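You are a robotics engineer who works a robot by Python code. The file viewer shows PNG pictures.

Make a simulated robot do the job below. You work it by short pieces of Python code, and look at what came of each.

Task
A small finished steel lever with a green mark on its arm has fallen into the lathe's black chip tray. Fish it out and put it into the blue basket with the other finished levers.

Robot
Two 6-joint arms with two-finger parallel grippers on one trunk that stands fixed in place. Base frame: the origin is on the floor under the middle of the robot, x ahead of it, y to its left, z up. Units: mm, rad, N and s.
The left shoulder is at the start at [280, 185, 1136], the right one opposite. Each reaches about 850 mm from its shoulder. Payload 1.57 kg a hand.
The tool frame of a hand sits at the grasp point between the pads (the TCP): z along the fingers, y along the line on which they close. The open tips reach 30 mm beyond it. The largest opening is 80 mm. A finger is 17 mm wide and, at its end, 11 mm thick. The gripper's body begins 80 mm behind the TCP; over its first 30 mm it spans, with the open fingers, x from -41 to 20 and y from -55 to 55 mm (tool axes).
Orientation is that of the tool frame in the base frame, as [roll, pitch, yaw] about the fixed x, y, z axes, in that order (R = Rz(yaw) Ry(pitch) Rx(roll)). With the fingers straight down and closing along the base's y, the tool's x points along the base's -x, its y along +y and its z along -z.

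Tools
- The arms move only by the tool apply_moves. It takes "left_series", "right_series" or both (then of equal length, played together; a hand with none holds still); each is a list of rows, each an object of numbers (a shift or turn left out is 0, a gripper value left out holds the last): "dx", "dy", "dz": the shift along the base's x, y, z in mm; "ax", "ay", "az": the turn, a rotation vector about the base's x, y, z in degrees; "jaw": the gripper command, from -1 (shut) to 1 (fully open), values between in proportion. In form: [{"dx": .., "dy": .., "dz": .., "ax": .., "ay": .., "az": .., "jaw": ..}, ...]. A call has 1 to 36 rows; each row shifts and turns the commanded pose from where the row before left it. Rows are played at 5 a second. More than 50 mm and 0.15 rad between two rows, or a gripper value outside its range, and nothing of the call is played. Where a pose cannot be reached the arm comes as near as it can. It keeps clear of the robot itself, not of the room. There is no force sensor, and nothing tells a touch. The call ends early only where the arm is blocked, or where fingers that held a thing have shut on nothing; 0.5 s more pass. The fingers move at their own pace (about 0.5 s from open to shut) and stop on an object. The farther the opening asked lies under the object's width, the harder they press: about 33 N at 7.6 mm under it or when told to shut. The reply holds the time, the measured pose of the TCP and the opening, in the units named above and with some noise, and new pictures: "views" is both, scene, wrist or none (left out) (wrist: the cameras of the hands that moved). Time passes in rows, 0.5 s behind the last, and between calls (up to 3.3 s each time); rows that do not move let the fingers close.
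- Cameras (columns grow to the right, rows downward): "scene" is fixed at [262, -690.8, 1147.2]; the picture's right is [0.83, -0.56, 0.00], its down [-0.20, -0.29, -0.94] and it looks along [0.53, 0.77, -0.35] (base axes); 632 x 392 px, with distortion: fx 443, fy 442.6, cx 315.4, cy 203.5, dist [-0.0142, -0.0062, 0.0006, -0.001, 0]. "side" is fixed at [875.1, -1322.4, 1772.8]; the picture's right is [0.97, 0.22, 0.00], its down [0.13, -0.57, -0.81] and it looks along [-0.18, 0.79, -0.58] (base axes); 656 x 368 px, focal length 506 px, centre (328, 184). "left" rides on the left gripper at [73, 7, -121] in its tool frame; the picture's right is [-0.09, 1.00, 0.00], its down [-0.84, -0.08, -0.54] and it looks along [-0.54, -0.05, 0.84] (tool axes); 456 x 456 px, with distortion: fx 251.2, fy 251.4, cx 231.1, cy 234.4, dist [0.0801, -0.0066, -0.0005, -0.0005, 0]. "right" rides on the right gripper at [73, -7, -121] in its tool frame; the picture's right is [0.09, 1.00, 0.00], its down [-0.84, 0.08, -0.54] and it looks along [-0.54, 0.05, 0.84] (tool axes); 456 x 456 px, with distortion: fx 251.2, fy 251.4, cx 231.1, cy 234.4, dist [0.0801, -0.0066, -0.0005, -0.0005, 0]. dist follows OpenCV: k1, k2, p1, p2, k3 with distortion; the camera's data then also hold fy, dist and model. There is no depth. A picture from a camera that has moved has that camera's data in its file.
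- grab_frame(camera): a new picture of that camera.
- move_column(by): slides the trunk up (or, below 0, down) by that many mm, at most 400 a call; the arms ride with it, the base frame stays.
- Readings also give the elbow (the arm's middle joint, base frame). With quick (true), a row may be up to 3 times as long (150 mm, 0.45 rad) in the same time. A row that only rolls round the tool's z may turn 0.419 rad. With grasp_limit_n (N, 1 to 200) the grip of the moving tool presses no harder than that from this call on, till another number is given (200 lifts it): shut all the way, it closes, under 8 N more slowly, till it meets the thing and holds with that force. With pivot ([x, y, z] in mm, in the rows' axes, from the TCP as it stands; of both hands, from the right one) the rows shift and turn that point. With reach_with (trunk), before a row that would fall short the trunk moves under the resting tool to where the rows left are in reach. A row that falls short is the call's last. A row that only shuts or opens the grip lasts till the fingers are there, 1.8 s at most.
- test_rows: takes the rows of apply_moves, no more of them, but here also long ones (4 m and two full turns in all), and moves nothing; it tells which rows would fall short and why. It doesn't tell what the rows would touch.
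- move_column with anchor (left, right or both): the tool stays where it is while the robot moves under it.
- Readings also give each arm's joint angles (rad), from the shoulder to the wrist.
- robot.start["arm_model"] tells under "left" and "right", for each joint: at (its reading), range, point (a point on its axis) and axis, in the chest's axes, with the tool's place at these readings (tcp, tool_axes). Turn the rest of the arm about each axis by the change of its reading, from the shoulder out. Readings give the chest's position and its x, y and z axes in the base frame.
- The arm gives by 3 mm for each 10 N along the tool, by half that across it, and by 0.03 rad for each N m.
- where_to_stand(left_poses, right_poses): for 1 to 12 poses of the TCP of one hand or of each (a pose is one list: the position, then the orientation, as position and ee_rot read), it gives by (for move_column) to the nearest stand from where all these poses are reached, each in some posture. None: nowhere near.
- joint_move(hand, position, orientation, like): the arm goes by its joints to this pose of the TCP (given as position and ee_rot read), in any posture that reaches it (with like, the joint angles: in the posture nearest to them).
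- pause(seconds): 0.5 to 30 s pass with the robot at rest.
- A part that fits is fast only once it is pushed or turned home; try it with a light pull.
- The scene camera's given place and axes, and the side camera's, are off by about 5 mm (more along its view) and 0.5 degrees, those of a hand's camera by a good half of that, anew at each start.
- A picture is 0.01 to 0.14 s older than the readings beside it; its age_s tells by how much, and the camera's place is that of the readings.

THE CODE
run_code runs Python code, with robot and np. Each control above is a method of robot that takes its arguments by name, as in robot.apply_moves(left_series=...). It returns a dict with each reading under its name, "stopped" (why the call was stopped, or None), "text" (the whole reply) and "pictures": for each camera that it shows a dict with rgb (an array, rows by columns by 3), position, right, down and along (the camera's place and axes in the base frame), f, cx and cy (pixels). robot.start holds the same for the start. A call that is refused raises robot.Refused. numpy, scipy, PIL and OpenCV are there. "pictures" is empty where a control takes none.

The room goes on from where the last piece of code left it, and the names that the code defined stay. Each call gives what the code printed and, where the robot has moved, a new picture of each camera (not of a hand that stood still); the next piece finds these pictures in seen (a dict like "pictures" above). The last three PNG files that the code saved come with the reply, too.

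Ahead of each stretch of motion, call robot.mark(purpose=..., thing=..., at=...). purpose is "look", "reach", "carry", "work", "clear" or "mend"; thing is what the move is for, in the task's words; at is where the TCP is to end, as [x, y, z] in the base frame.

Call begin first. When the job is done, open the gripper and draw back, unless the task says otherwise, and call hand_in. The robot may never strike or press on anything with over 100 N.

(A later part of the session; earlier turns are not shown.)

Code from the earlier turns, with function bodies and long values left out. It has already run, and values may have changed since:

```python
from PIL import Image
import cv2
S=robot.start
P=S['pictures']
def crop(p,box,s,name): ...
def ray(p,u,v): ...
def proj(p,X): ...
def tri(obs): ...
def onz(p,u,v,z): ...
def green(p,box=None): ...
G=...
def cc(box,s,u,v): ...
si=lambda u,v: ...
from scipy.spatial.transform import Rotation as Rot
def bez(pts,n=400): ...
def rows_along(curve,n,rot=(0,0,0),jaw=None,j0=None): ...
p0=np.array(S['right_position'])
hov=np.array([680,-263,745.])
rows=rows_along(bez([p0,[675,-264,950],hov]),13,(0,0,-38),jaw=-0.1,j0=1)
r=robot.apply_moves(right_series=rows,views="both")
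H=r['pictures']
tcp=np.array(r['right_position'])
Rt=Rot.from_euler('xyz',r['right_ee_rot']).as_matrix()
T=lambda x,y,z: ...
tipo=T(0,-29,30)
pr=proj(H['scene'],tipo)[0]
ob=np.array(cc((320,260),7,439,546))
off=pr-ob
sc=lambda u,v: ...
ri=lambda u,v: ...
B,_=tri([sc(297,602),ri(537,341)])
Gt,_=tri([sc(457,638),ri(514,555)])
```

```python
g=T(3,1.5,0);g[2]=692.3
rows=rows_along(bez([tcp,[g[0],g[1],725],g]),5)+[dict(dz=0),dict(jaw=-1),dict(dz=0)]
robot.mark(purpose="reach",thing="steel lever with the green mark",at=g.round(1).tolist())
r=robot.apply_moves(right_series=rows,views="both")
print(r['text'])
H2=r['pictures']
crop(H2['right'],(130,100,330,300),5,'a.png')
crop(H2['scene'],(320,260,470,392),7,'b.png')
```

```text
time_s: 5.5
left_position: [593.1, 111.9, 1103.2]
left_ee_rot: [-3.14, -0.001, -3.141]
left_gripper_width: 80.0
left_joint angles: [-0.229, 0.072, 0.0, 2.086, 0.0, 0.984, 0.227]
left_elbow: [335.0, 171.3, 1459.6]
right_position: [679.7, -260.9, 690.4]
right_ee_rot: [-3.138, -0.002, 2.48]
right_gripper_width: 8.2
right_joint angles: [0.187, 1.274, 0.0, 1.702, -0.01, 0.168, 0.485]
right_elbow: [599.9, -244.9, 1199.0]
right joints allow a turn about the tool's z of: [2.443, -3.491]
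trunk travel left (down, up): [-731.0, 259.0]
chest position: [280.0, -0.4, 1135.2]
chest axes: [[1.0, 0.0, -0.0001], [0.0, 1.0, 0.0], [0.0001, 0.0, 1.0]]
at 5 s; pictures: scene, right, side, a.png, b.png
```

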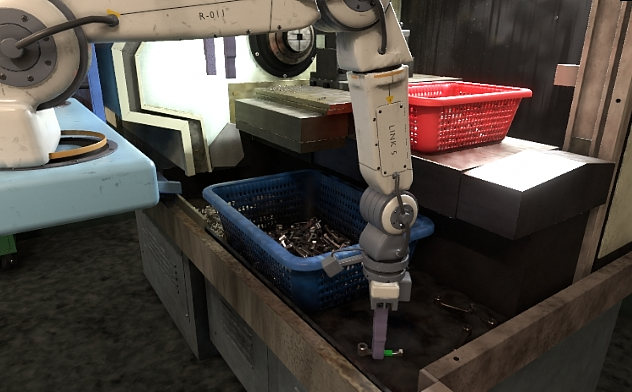

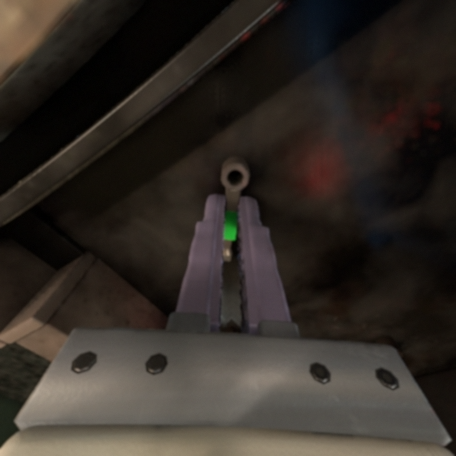

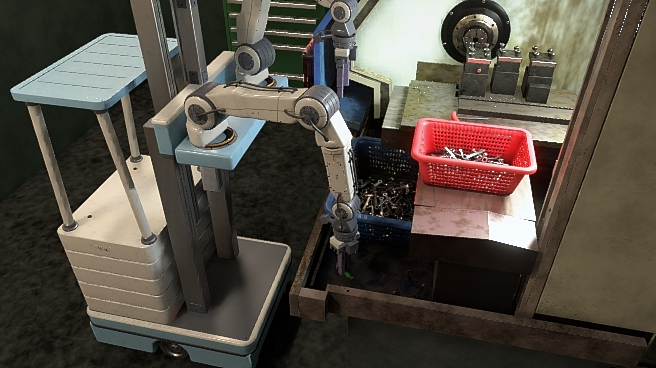

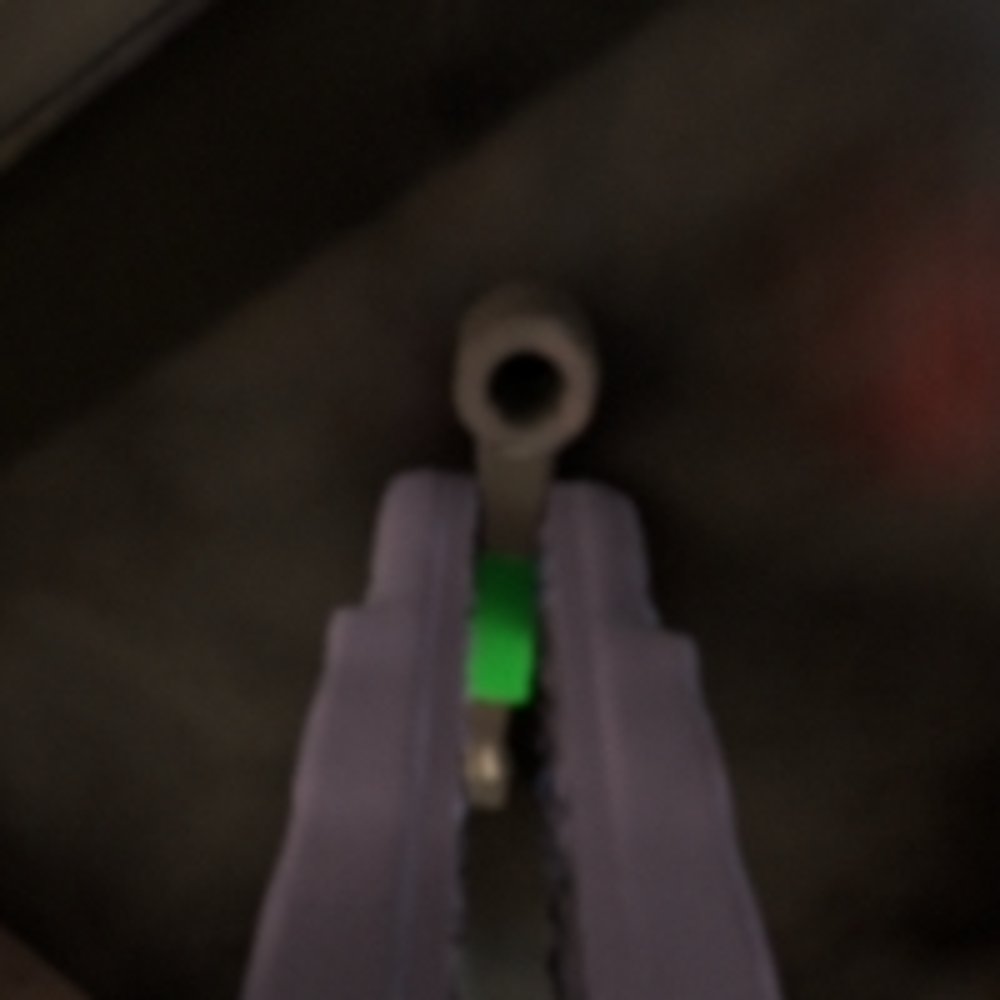

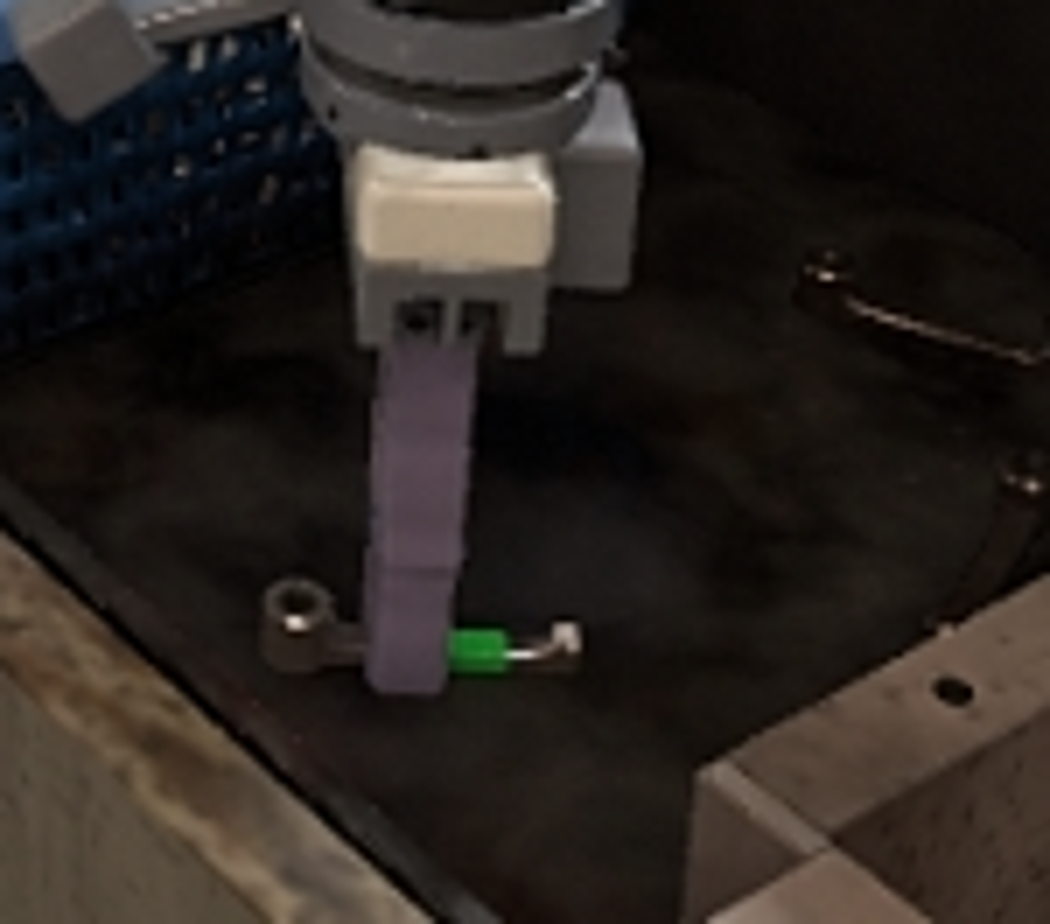

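```python
def ortho(p,z,xr=(620,860),yr=(-120,160),s=2.5):
    xs=np.arange(xr[0],xr[1],1/s);ys=np.arange(yr[0],yr[1],1/s)
    X,Y=np.meshgrid(xs,ys,indexing='ij')
    uv=proj(p,np.stack([X.ravel(),Y.ravel(),np.full(X.size,z)],1)).reshape(*X.shape,2).astype(np.float32)
    im=cv2.remap(p['rgb'],uv[...,0],uv[...,1],cv2.INTER_CUBIC)
    return (255*(im/255.)**0.65).astype(np.uint8)
Image.fromarray(np.vstack([np.hstack([ortho(P['left'],695),ortho(P['right'],695)]),np.hstack([ortho(P['side'],695),ortho(P['scene'],695)])])).save('a.png')
print('red basket corner',tri([(P['scene'],357,88),(P['side'],420,121)]),tri([(P['scene'],425,101),(P['side'],413,154)]))
```

```text
red basket corner (array([ 847. ,   23.2, 1052.6]), [1.0, 1.0]) (array([ 843.5, -161.9, 1049. ]), [2.9, 2.9])
at 5 s; pictures: a.png
```

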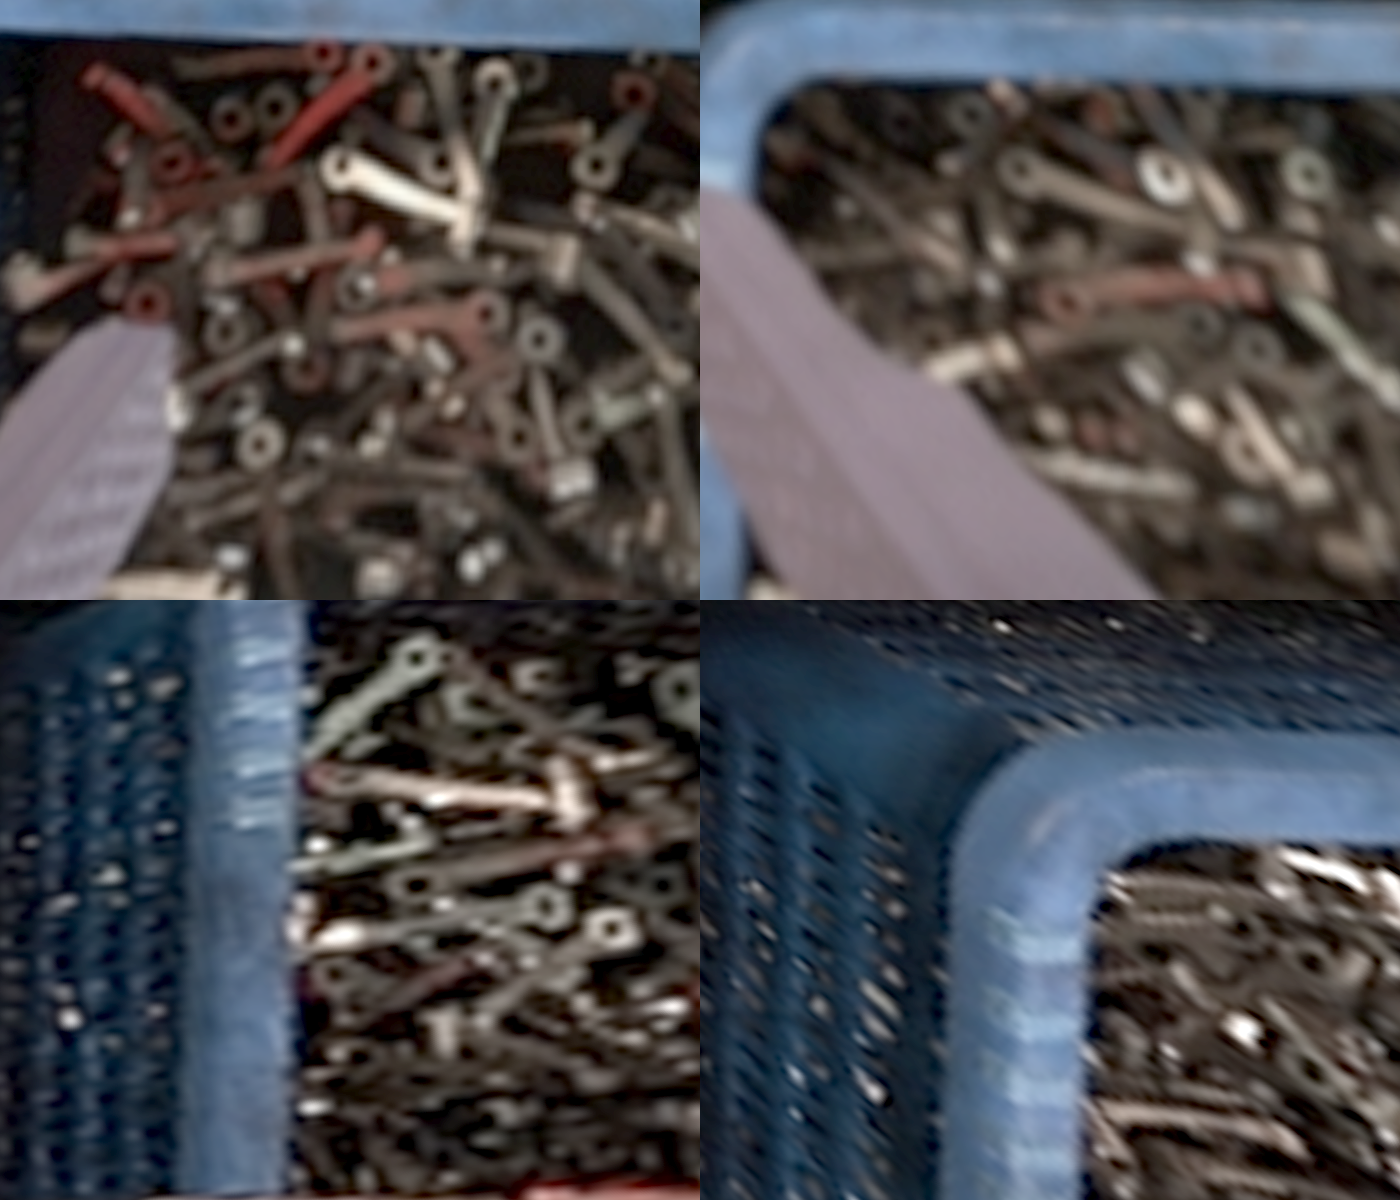

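```python
p=np.array(r['right_position']);d=np.array([705,-28,742.])
cur=np.vstack([bez([p,[p[0],p[1],830],[683,-250,880],[692,-150,880]]),bez([[692,-150,880],[700,-55,880],[705,-28,850],d])[1:]])
m=(cur[:,1]>-200)&(cur[:,1]<-85);print('lowest tip z near rim',cur[m,2].min()-30)
rows=rows_along(cur,18)
print(robot.test_rows(right_series=rows)['text'])
robot.mark(purpose="carry",thing="steel lever with the green mark",at=d.tolist())
r=robot.apply_moves(right_series=rows,views="both")
print(r['text'])
H3=r['pictures']
crop(H3['right'],(100,70,360,330),4,'a.png')
crop(H3['scene'],(200,130,440,320),5,'b.png')
```

```text
lowest tip z near rim 841.8469488587582
every row is in reach
time_s: 9.4
left_position: [592.8, 111.9, 1103.5]
left_ee_rot: [-3.14, -0.001, -3.141]
left_gripper_width: 80.0
left_joint angles: [-0.229, 0.072, 0.0, 2.086, 0.0, 0.984, 0.227]
left_elbow: [335.0, 171.3, 1459.6]
right_position: [704.6, -28.0, 746.3]
right_ee_rot: [-3.14, -0.003, 2.481]
right_gripper_width: 8.2
right_joint angles: [-0.356, 1.175, 0.0, 1.606, 0.0, 0.365, 1.016]
right_elbow: [576.7, -75.6, 1229.2]
right joints allow a turn about the tool's z of: [1.92, -4.014]
trunk travel left (down, up): [-731.0, 259.0]
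chest position: [279.7, -0.3, 1135.5]
chest axes: [[1.0, 0.0, 0.0002], [0.0, 1.0, 0.0], [-0.0002, 0.0, 1.0]]
at 10 s; pictures: scene, right, side, a.png, b.png
```

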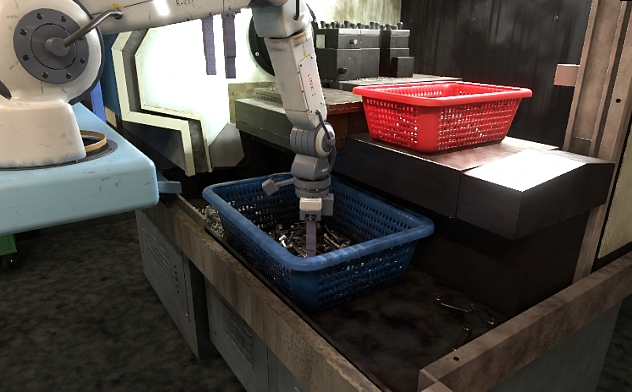

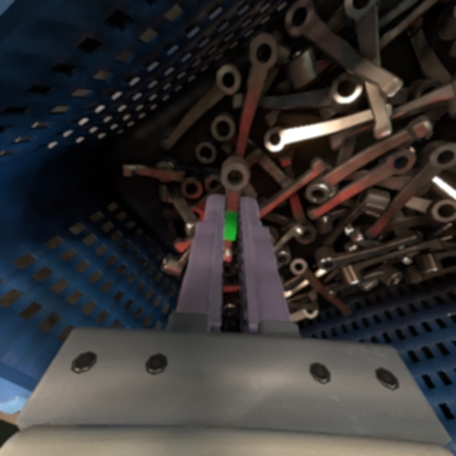

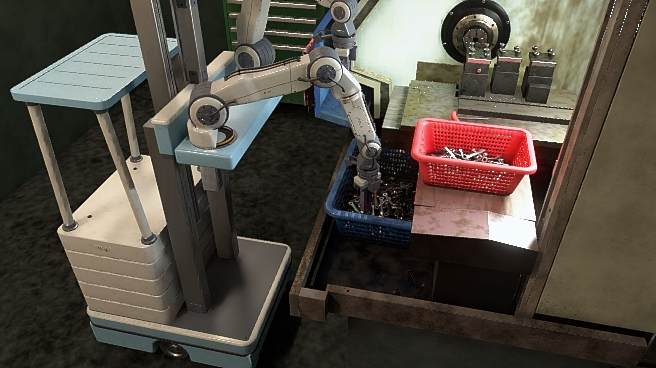

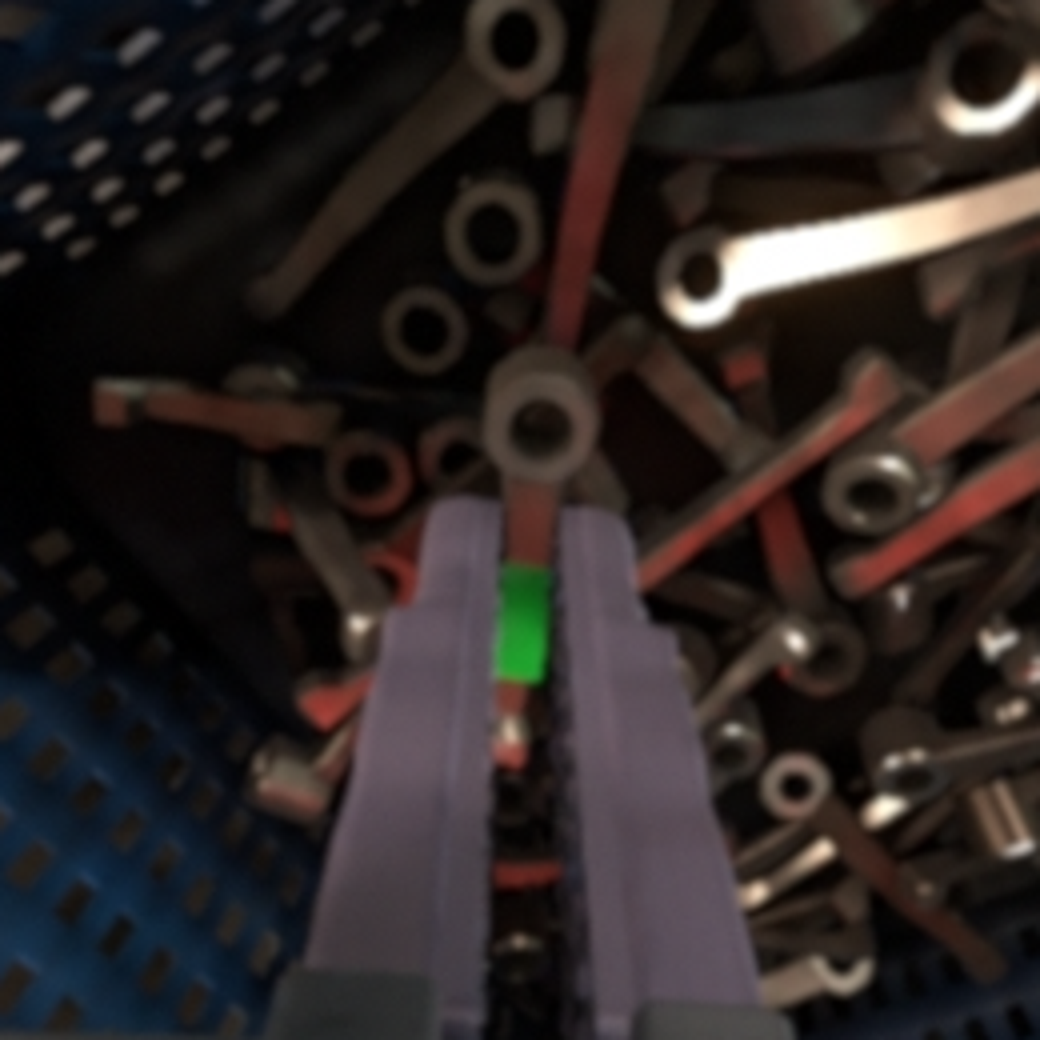

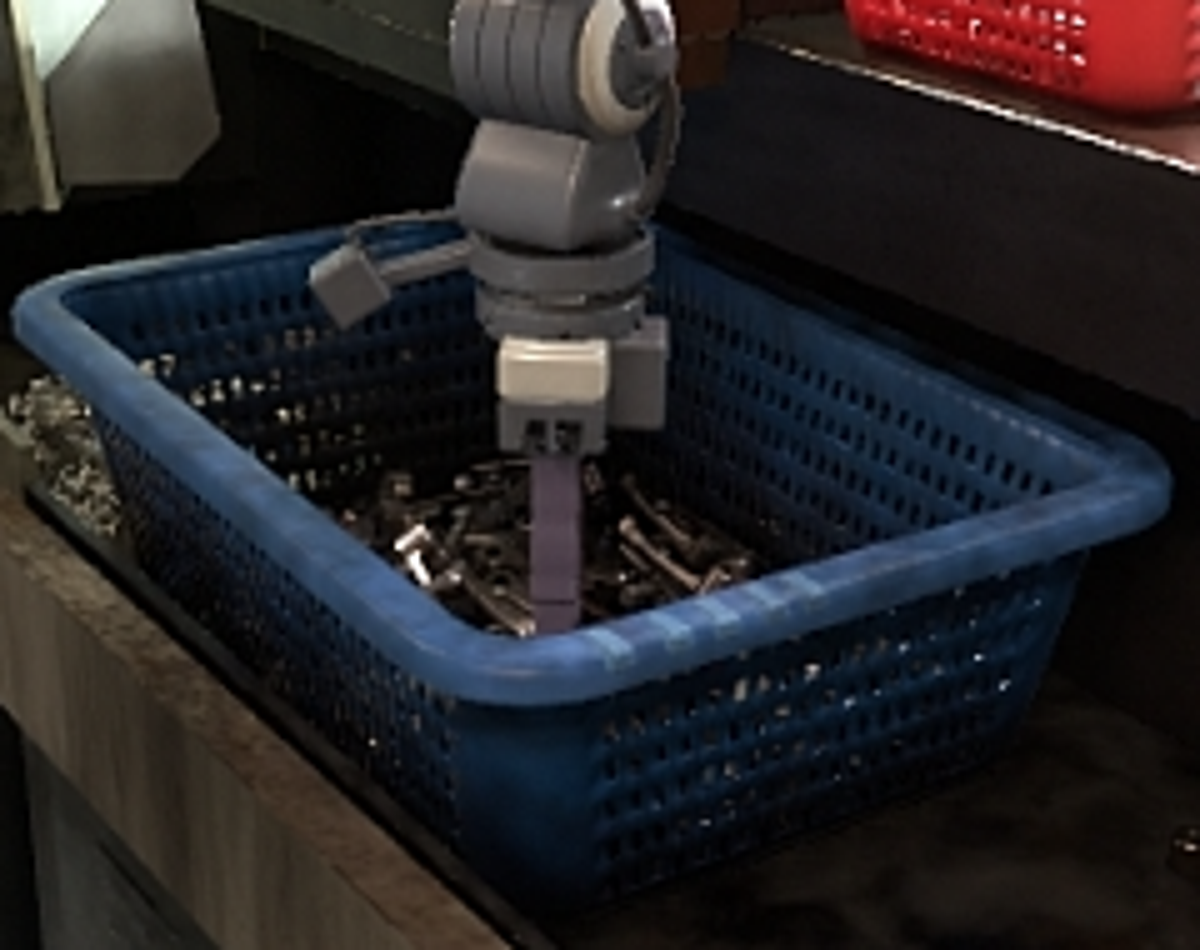

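```python
ri=lambda u,v:(H3['right'],*cc((100,70),4,u,v))
le=lambda u,v:(P['left'],*proj(P['left'],np.array([620+v/2.5,-120+u/2.5,695]))[0])
for a,b in [((424,330),(232,118)),((492,231),(273,105)),((702,278),(342,168)),((368,473),(173,162)),((872,492),(358,288)),((878,380),(372,242)),((796,786),(260,442)),((565,335),(275,160)),((358,625),(131,213))]:
    print(tri([ri(*a),le(*b)]))
print(tri([(P['right'],*proj(P['right'],np.array([620+280/2.5,-120+(988-700)/2.5,695]))[0]),le(293,263)]))
```

```text
(array([675.5, -34.5, 666. ]), [0.8, 0.8])
(array([664.2, -10.9, 690.4]), [1.4, 1.4])
(array([690. ,  15.4, 687.8]), [0.5, 0.5])
(array([690.3, -56.6, 677.6]), [0.2, 0.2])
(array([732.6,  24.2, 703.5]), [0.9, 0.9])
(array([711.9,  31.1, 710.2]), [0.7, 0.7])
(array([799.3, -16.9, 689.8]), [0.5, 0.5])
(array([680.4,  -6.5, 708.4]), [0.6, 0.6])
(array([694.4, -54.6, 730.7]), [1.7, 1.7])
(array([729.3,  -4. , 693.2]), [3.2, 3.2])
at 10 s; pictures: none, as the robot has not moved
```

```python
robot.mark(purpose="carry",thing="steel lever with the green mark",at=[707,-29,725])
r=robot.apply_moves(right_series=[dict(dx=1,dy=-.5,dz=-9),dict(dx=1,dy=-.5,dz=-8),dict(dz=-4)])
print(r['right_position'],r['right_gripper_width'],r['stopped'])
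robot.mark(purpose="clear",thing="steel lever with the green mark",at=[707,-29,725])
r=robot.apply_moves(right_series=[dict(jaw=-0.35)],views="both")
print(r['right_position'],r['right_gripper_width'],r['stopped'])
crop(r['pictures']['right'],(100,70,360,330),4,'a.png')
```

```text
[708.8, -27.4, 729.8] 8.2 None
[709.7, -27.3, 728.6] 25.4 None
at 12 s; pictures: scene, right, side, a.png
```

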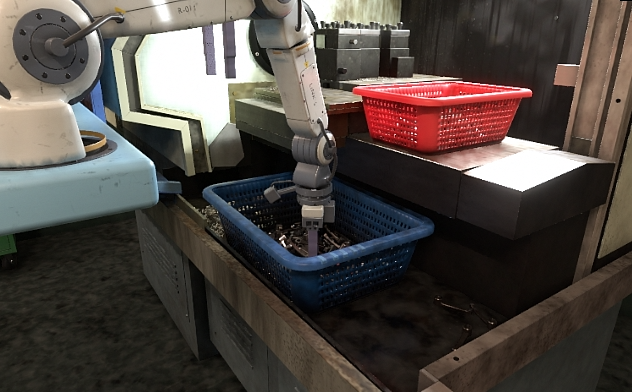

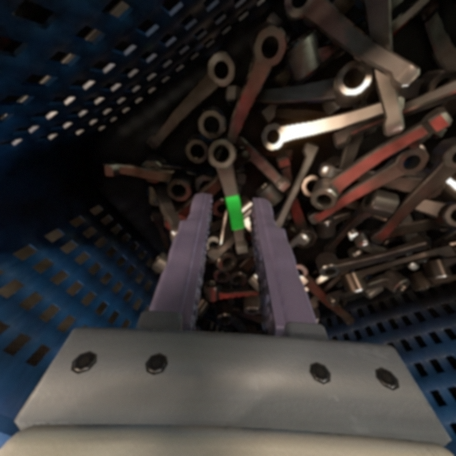

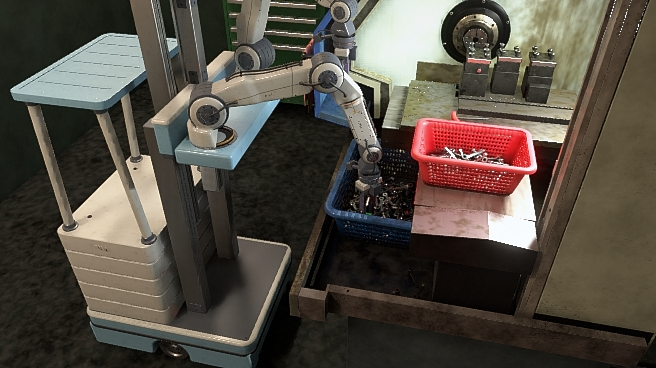

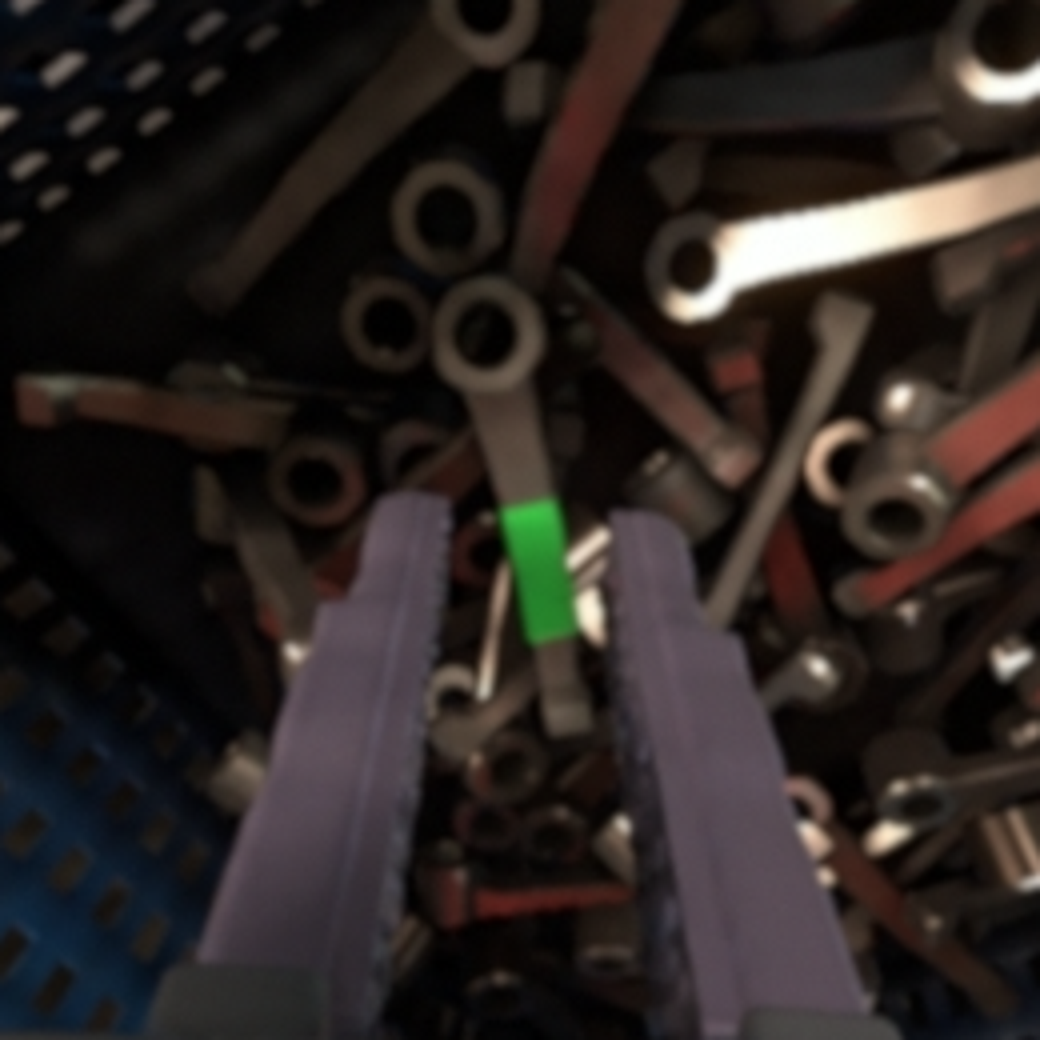

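```python
p=np.array(r['right_position']);e=np.array([670,-90,950.])
rows=rows_along(bez([p,[p[0],p[1],850],e]),9)
for i,j in zip(range(3,8),np.linspace(-0.1,1,5)): rows[i]['jaw']=float(j)
robot.mark(purpose="clear",thing="blue basket",at=e.tolist())
r=robot.apply_moves(right_series=rows,views="both")
print(r['text'])
crop(r['pictures']['right'],(130,70,390,330),4,'a.png')
L=robot.grab_frame(camera='left')['pictures']['left']
crop(L,(50,100,380,320),4,'b.png')
print(onz(r['pictures']['right'],*green(r['pictures']['right'])[:2],695))
```

```text
time_s: 13.8
left_position: [592.4, 113.3, 1103.4]
left_ee_rot: [-3.14, -0.001, -3.141]
left_gripper_width: 80.0
left_joint angles: [-0.229, 0.072, 0.0, 2.086, 0.0, 0.986, 0.227]
left_elbow: [335.0, 171.3, 1459.6]
right_position: [665.8, -92.5, 942.5]
right_ee_rot: [3.137, -0.002, 2.477]
right_gripper_width: 80.2
right_joint angles: [-0.236, 0.574, 0.0, 1.988, 0.005, 0.578, 0.894]
right_elbow: [483.3, -137.5, 1396.4]
right joints allow a turn about the tool's z of: [2.094, -3.84]
trunk travel left (down, up): [-731.0, 259.0]
chest position: [280.2, -0.5, 1136.2]
chest axes: [[1.0, 0.0001, -0.0001], [-0.0001, 1.0, 0.0], [0.0001, 0.0, 1.0]]
[714.5 -28.2 695. ]
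at 14 s; pictures: scene, right, side, a.png, b.png
```

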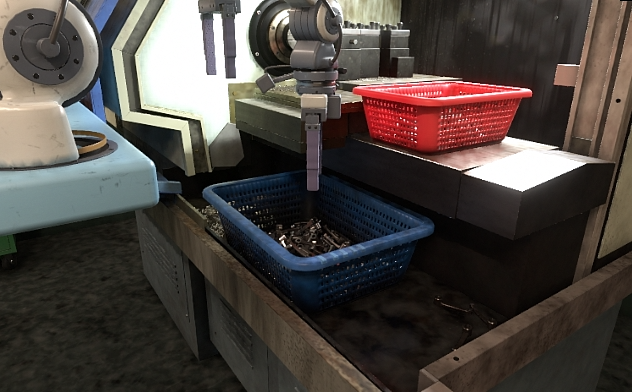

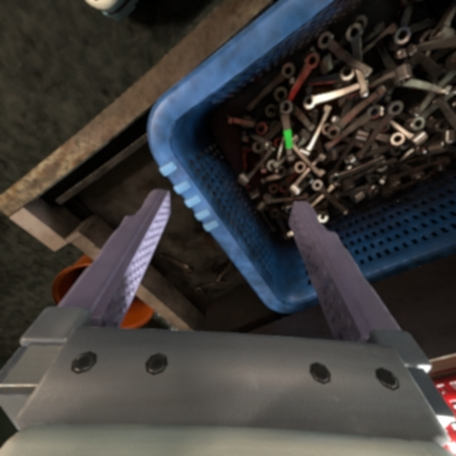

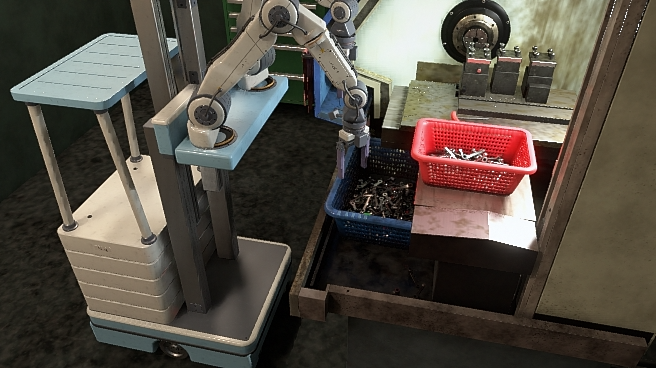

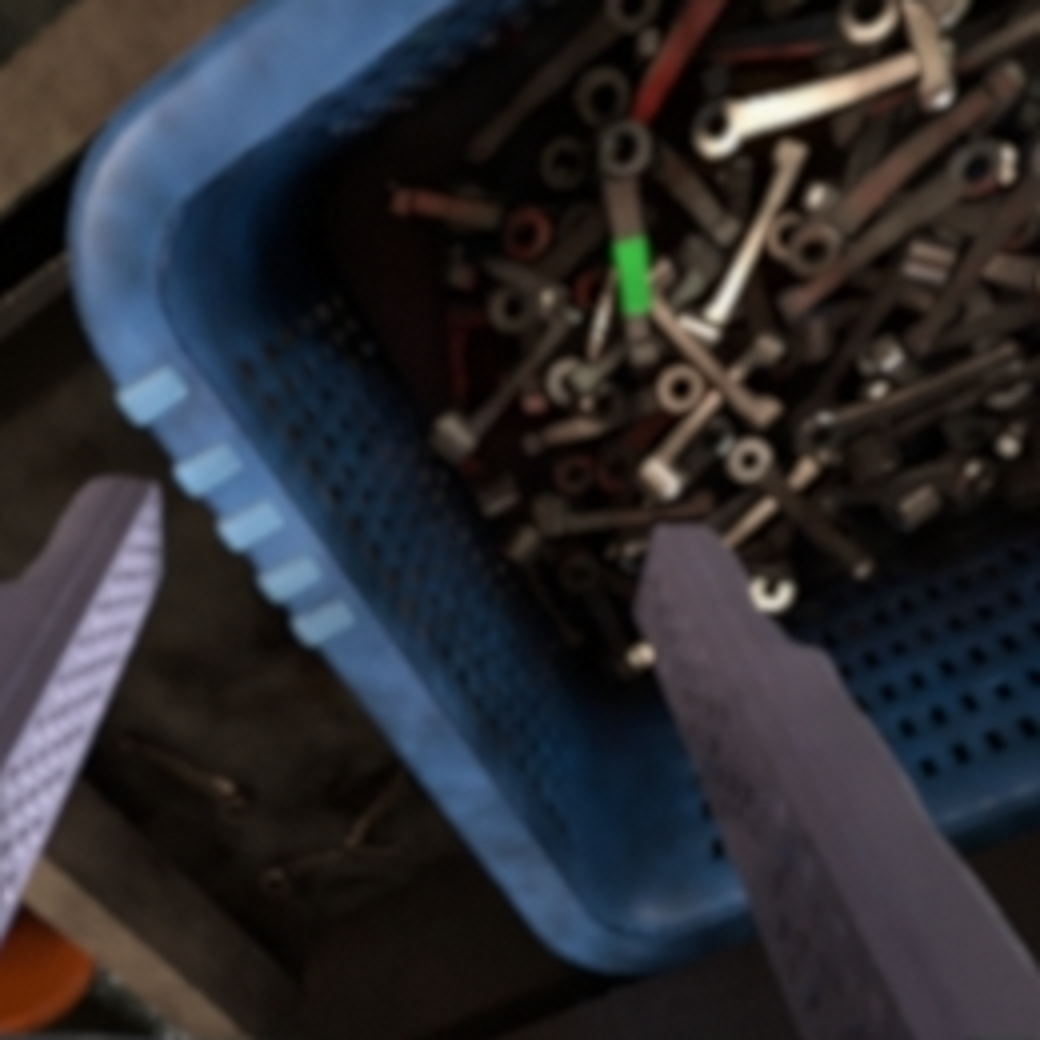

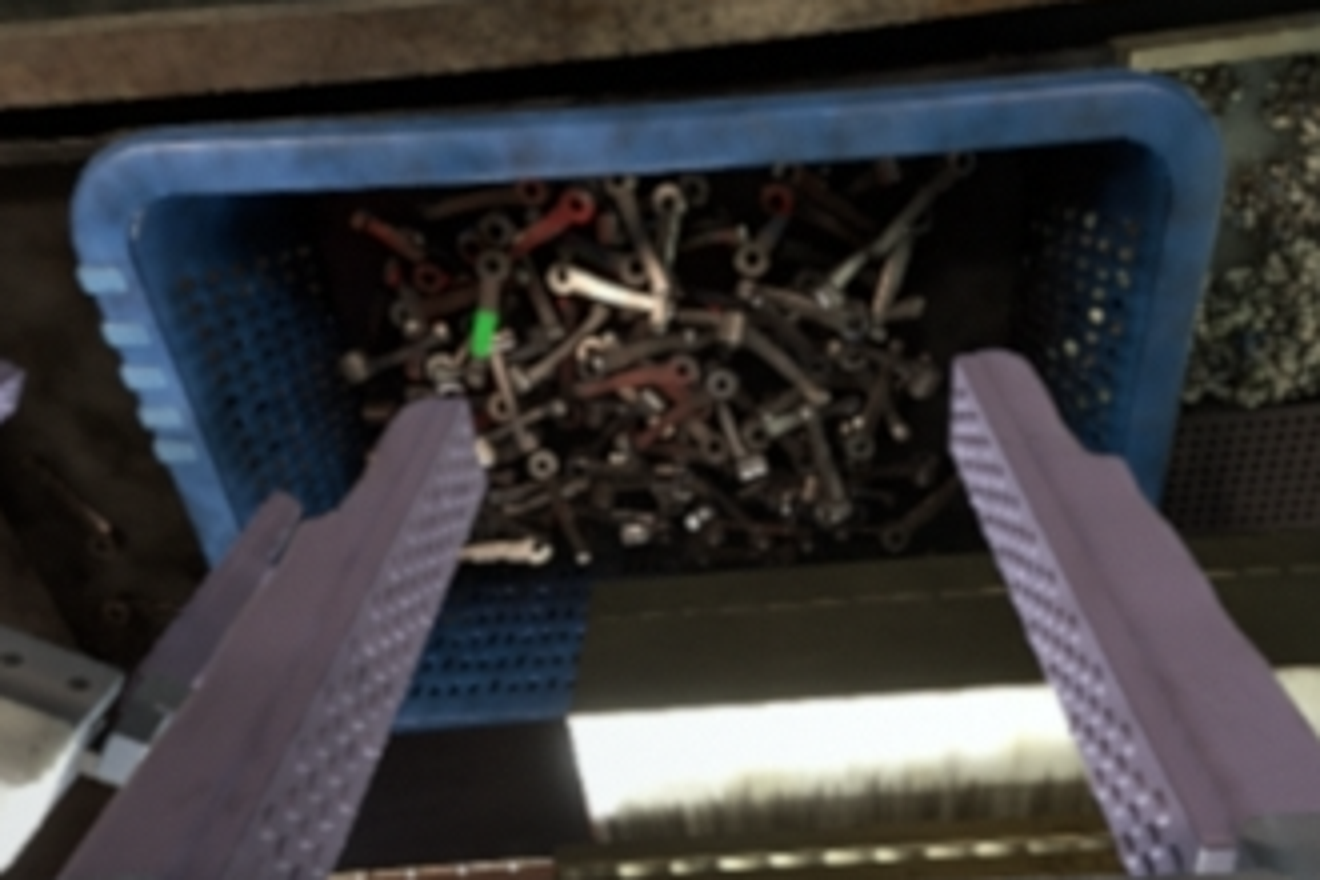

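Request:
hand_in()

```text
Handed in.
```

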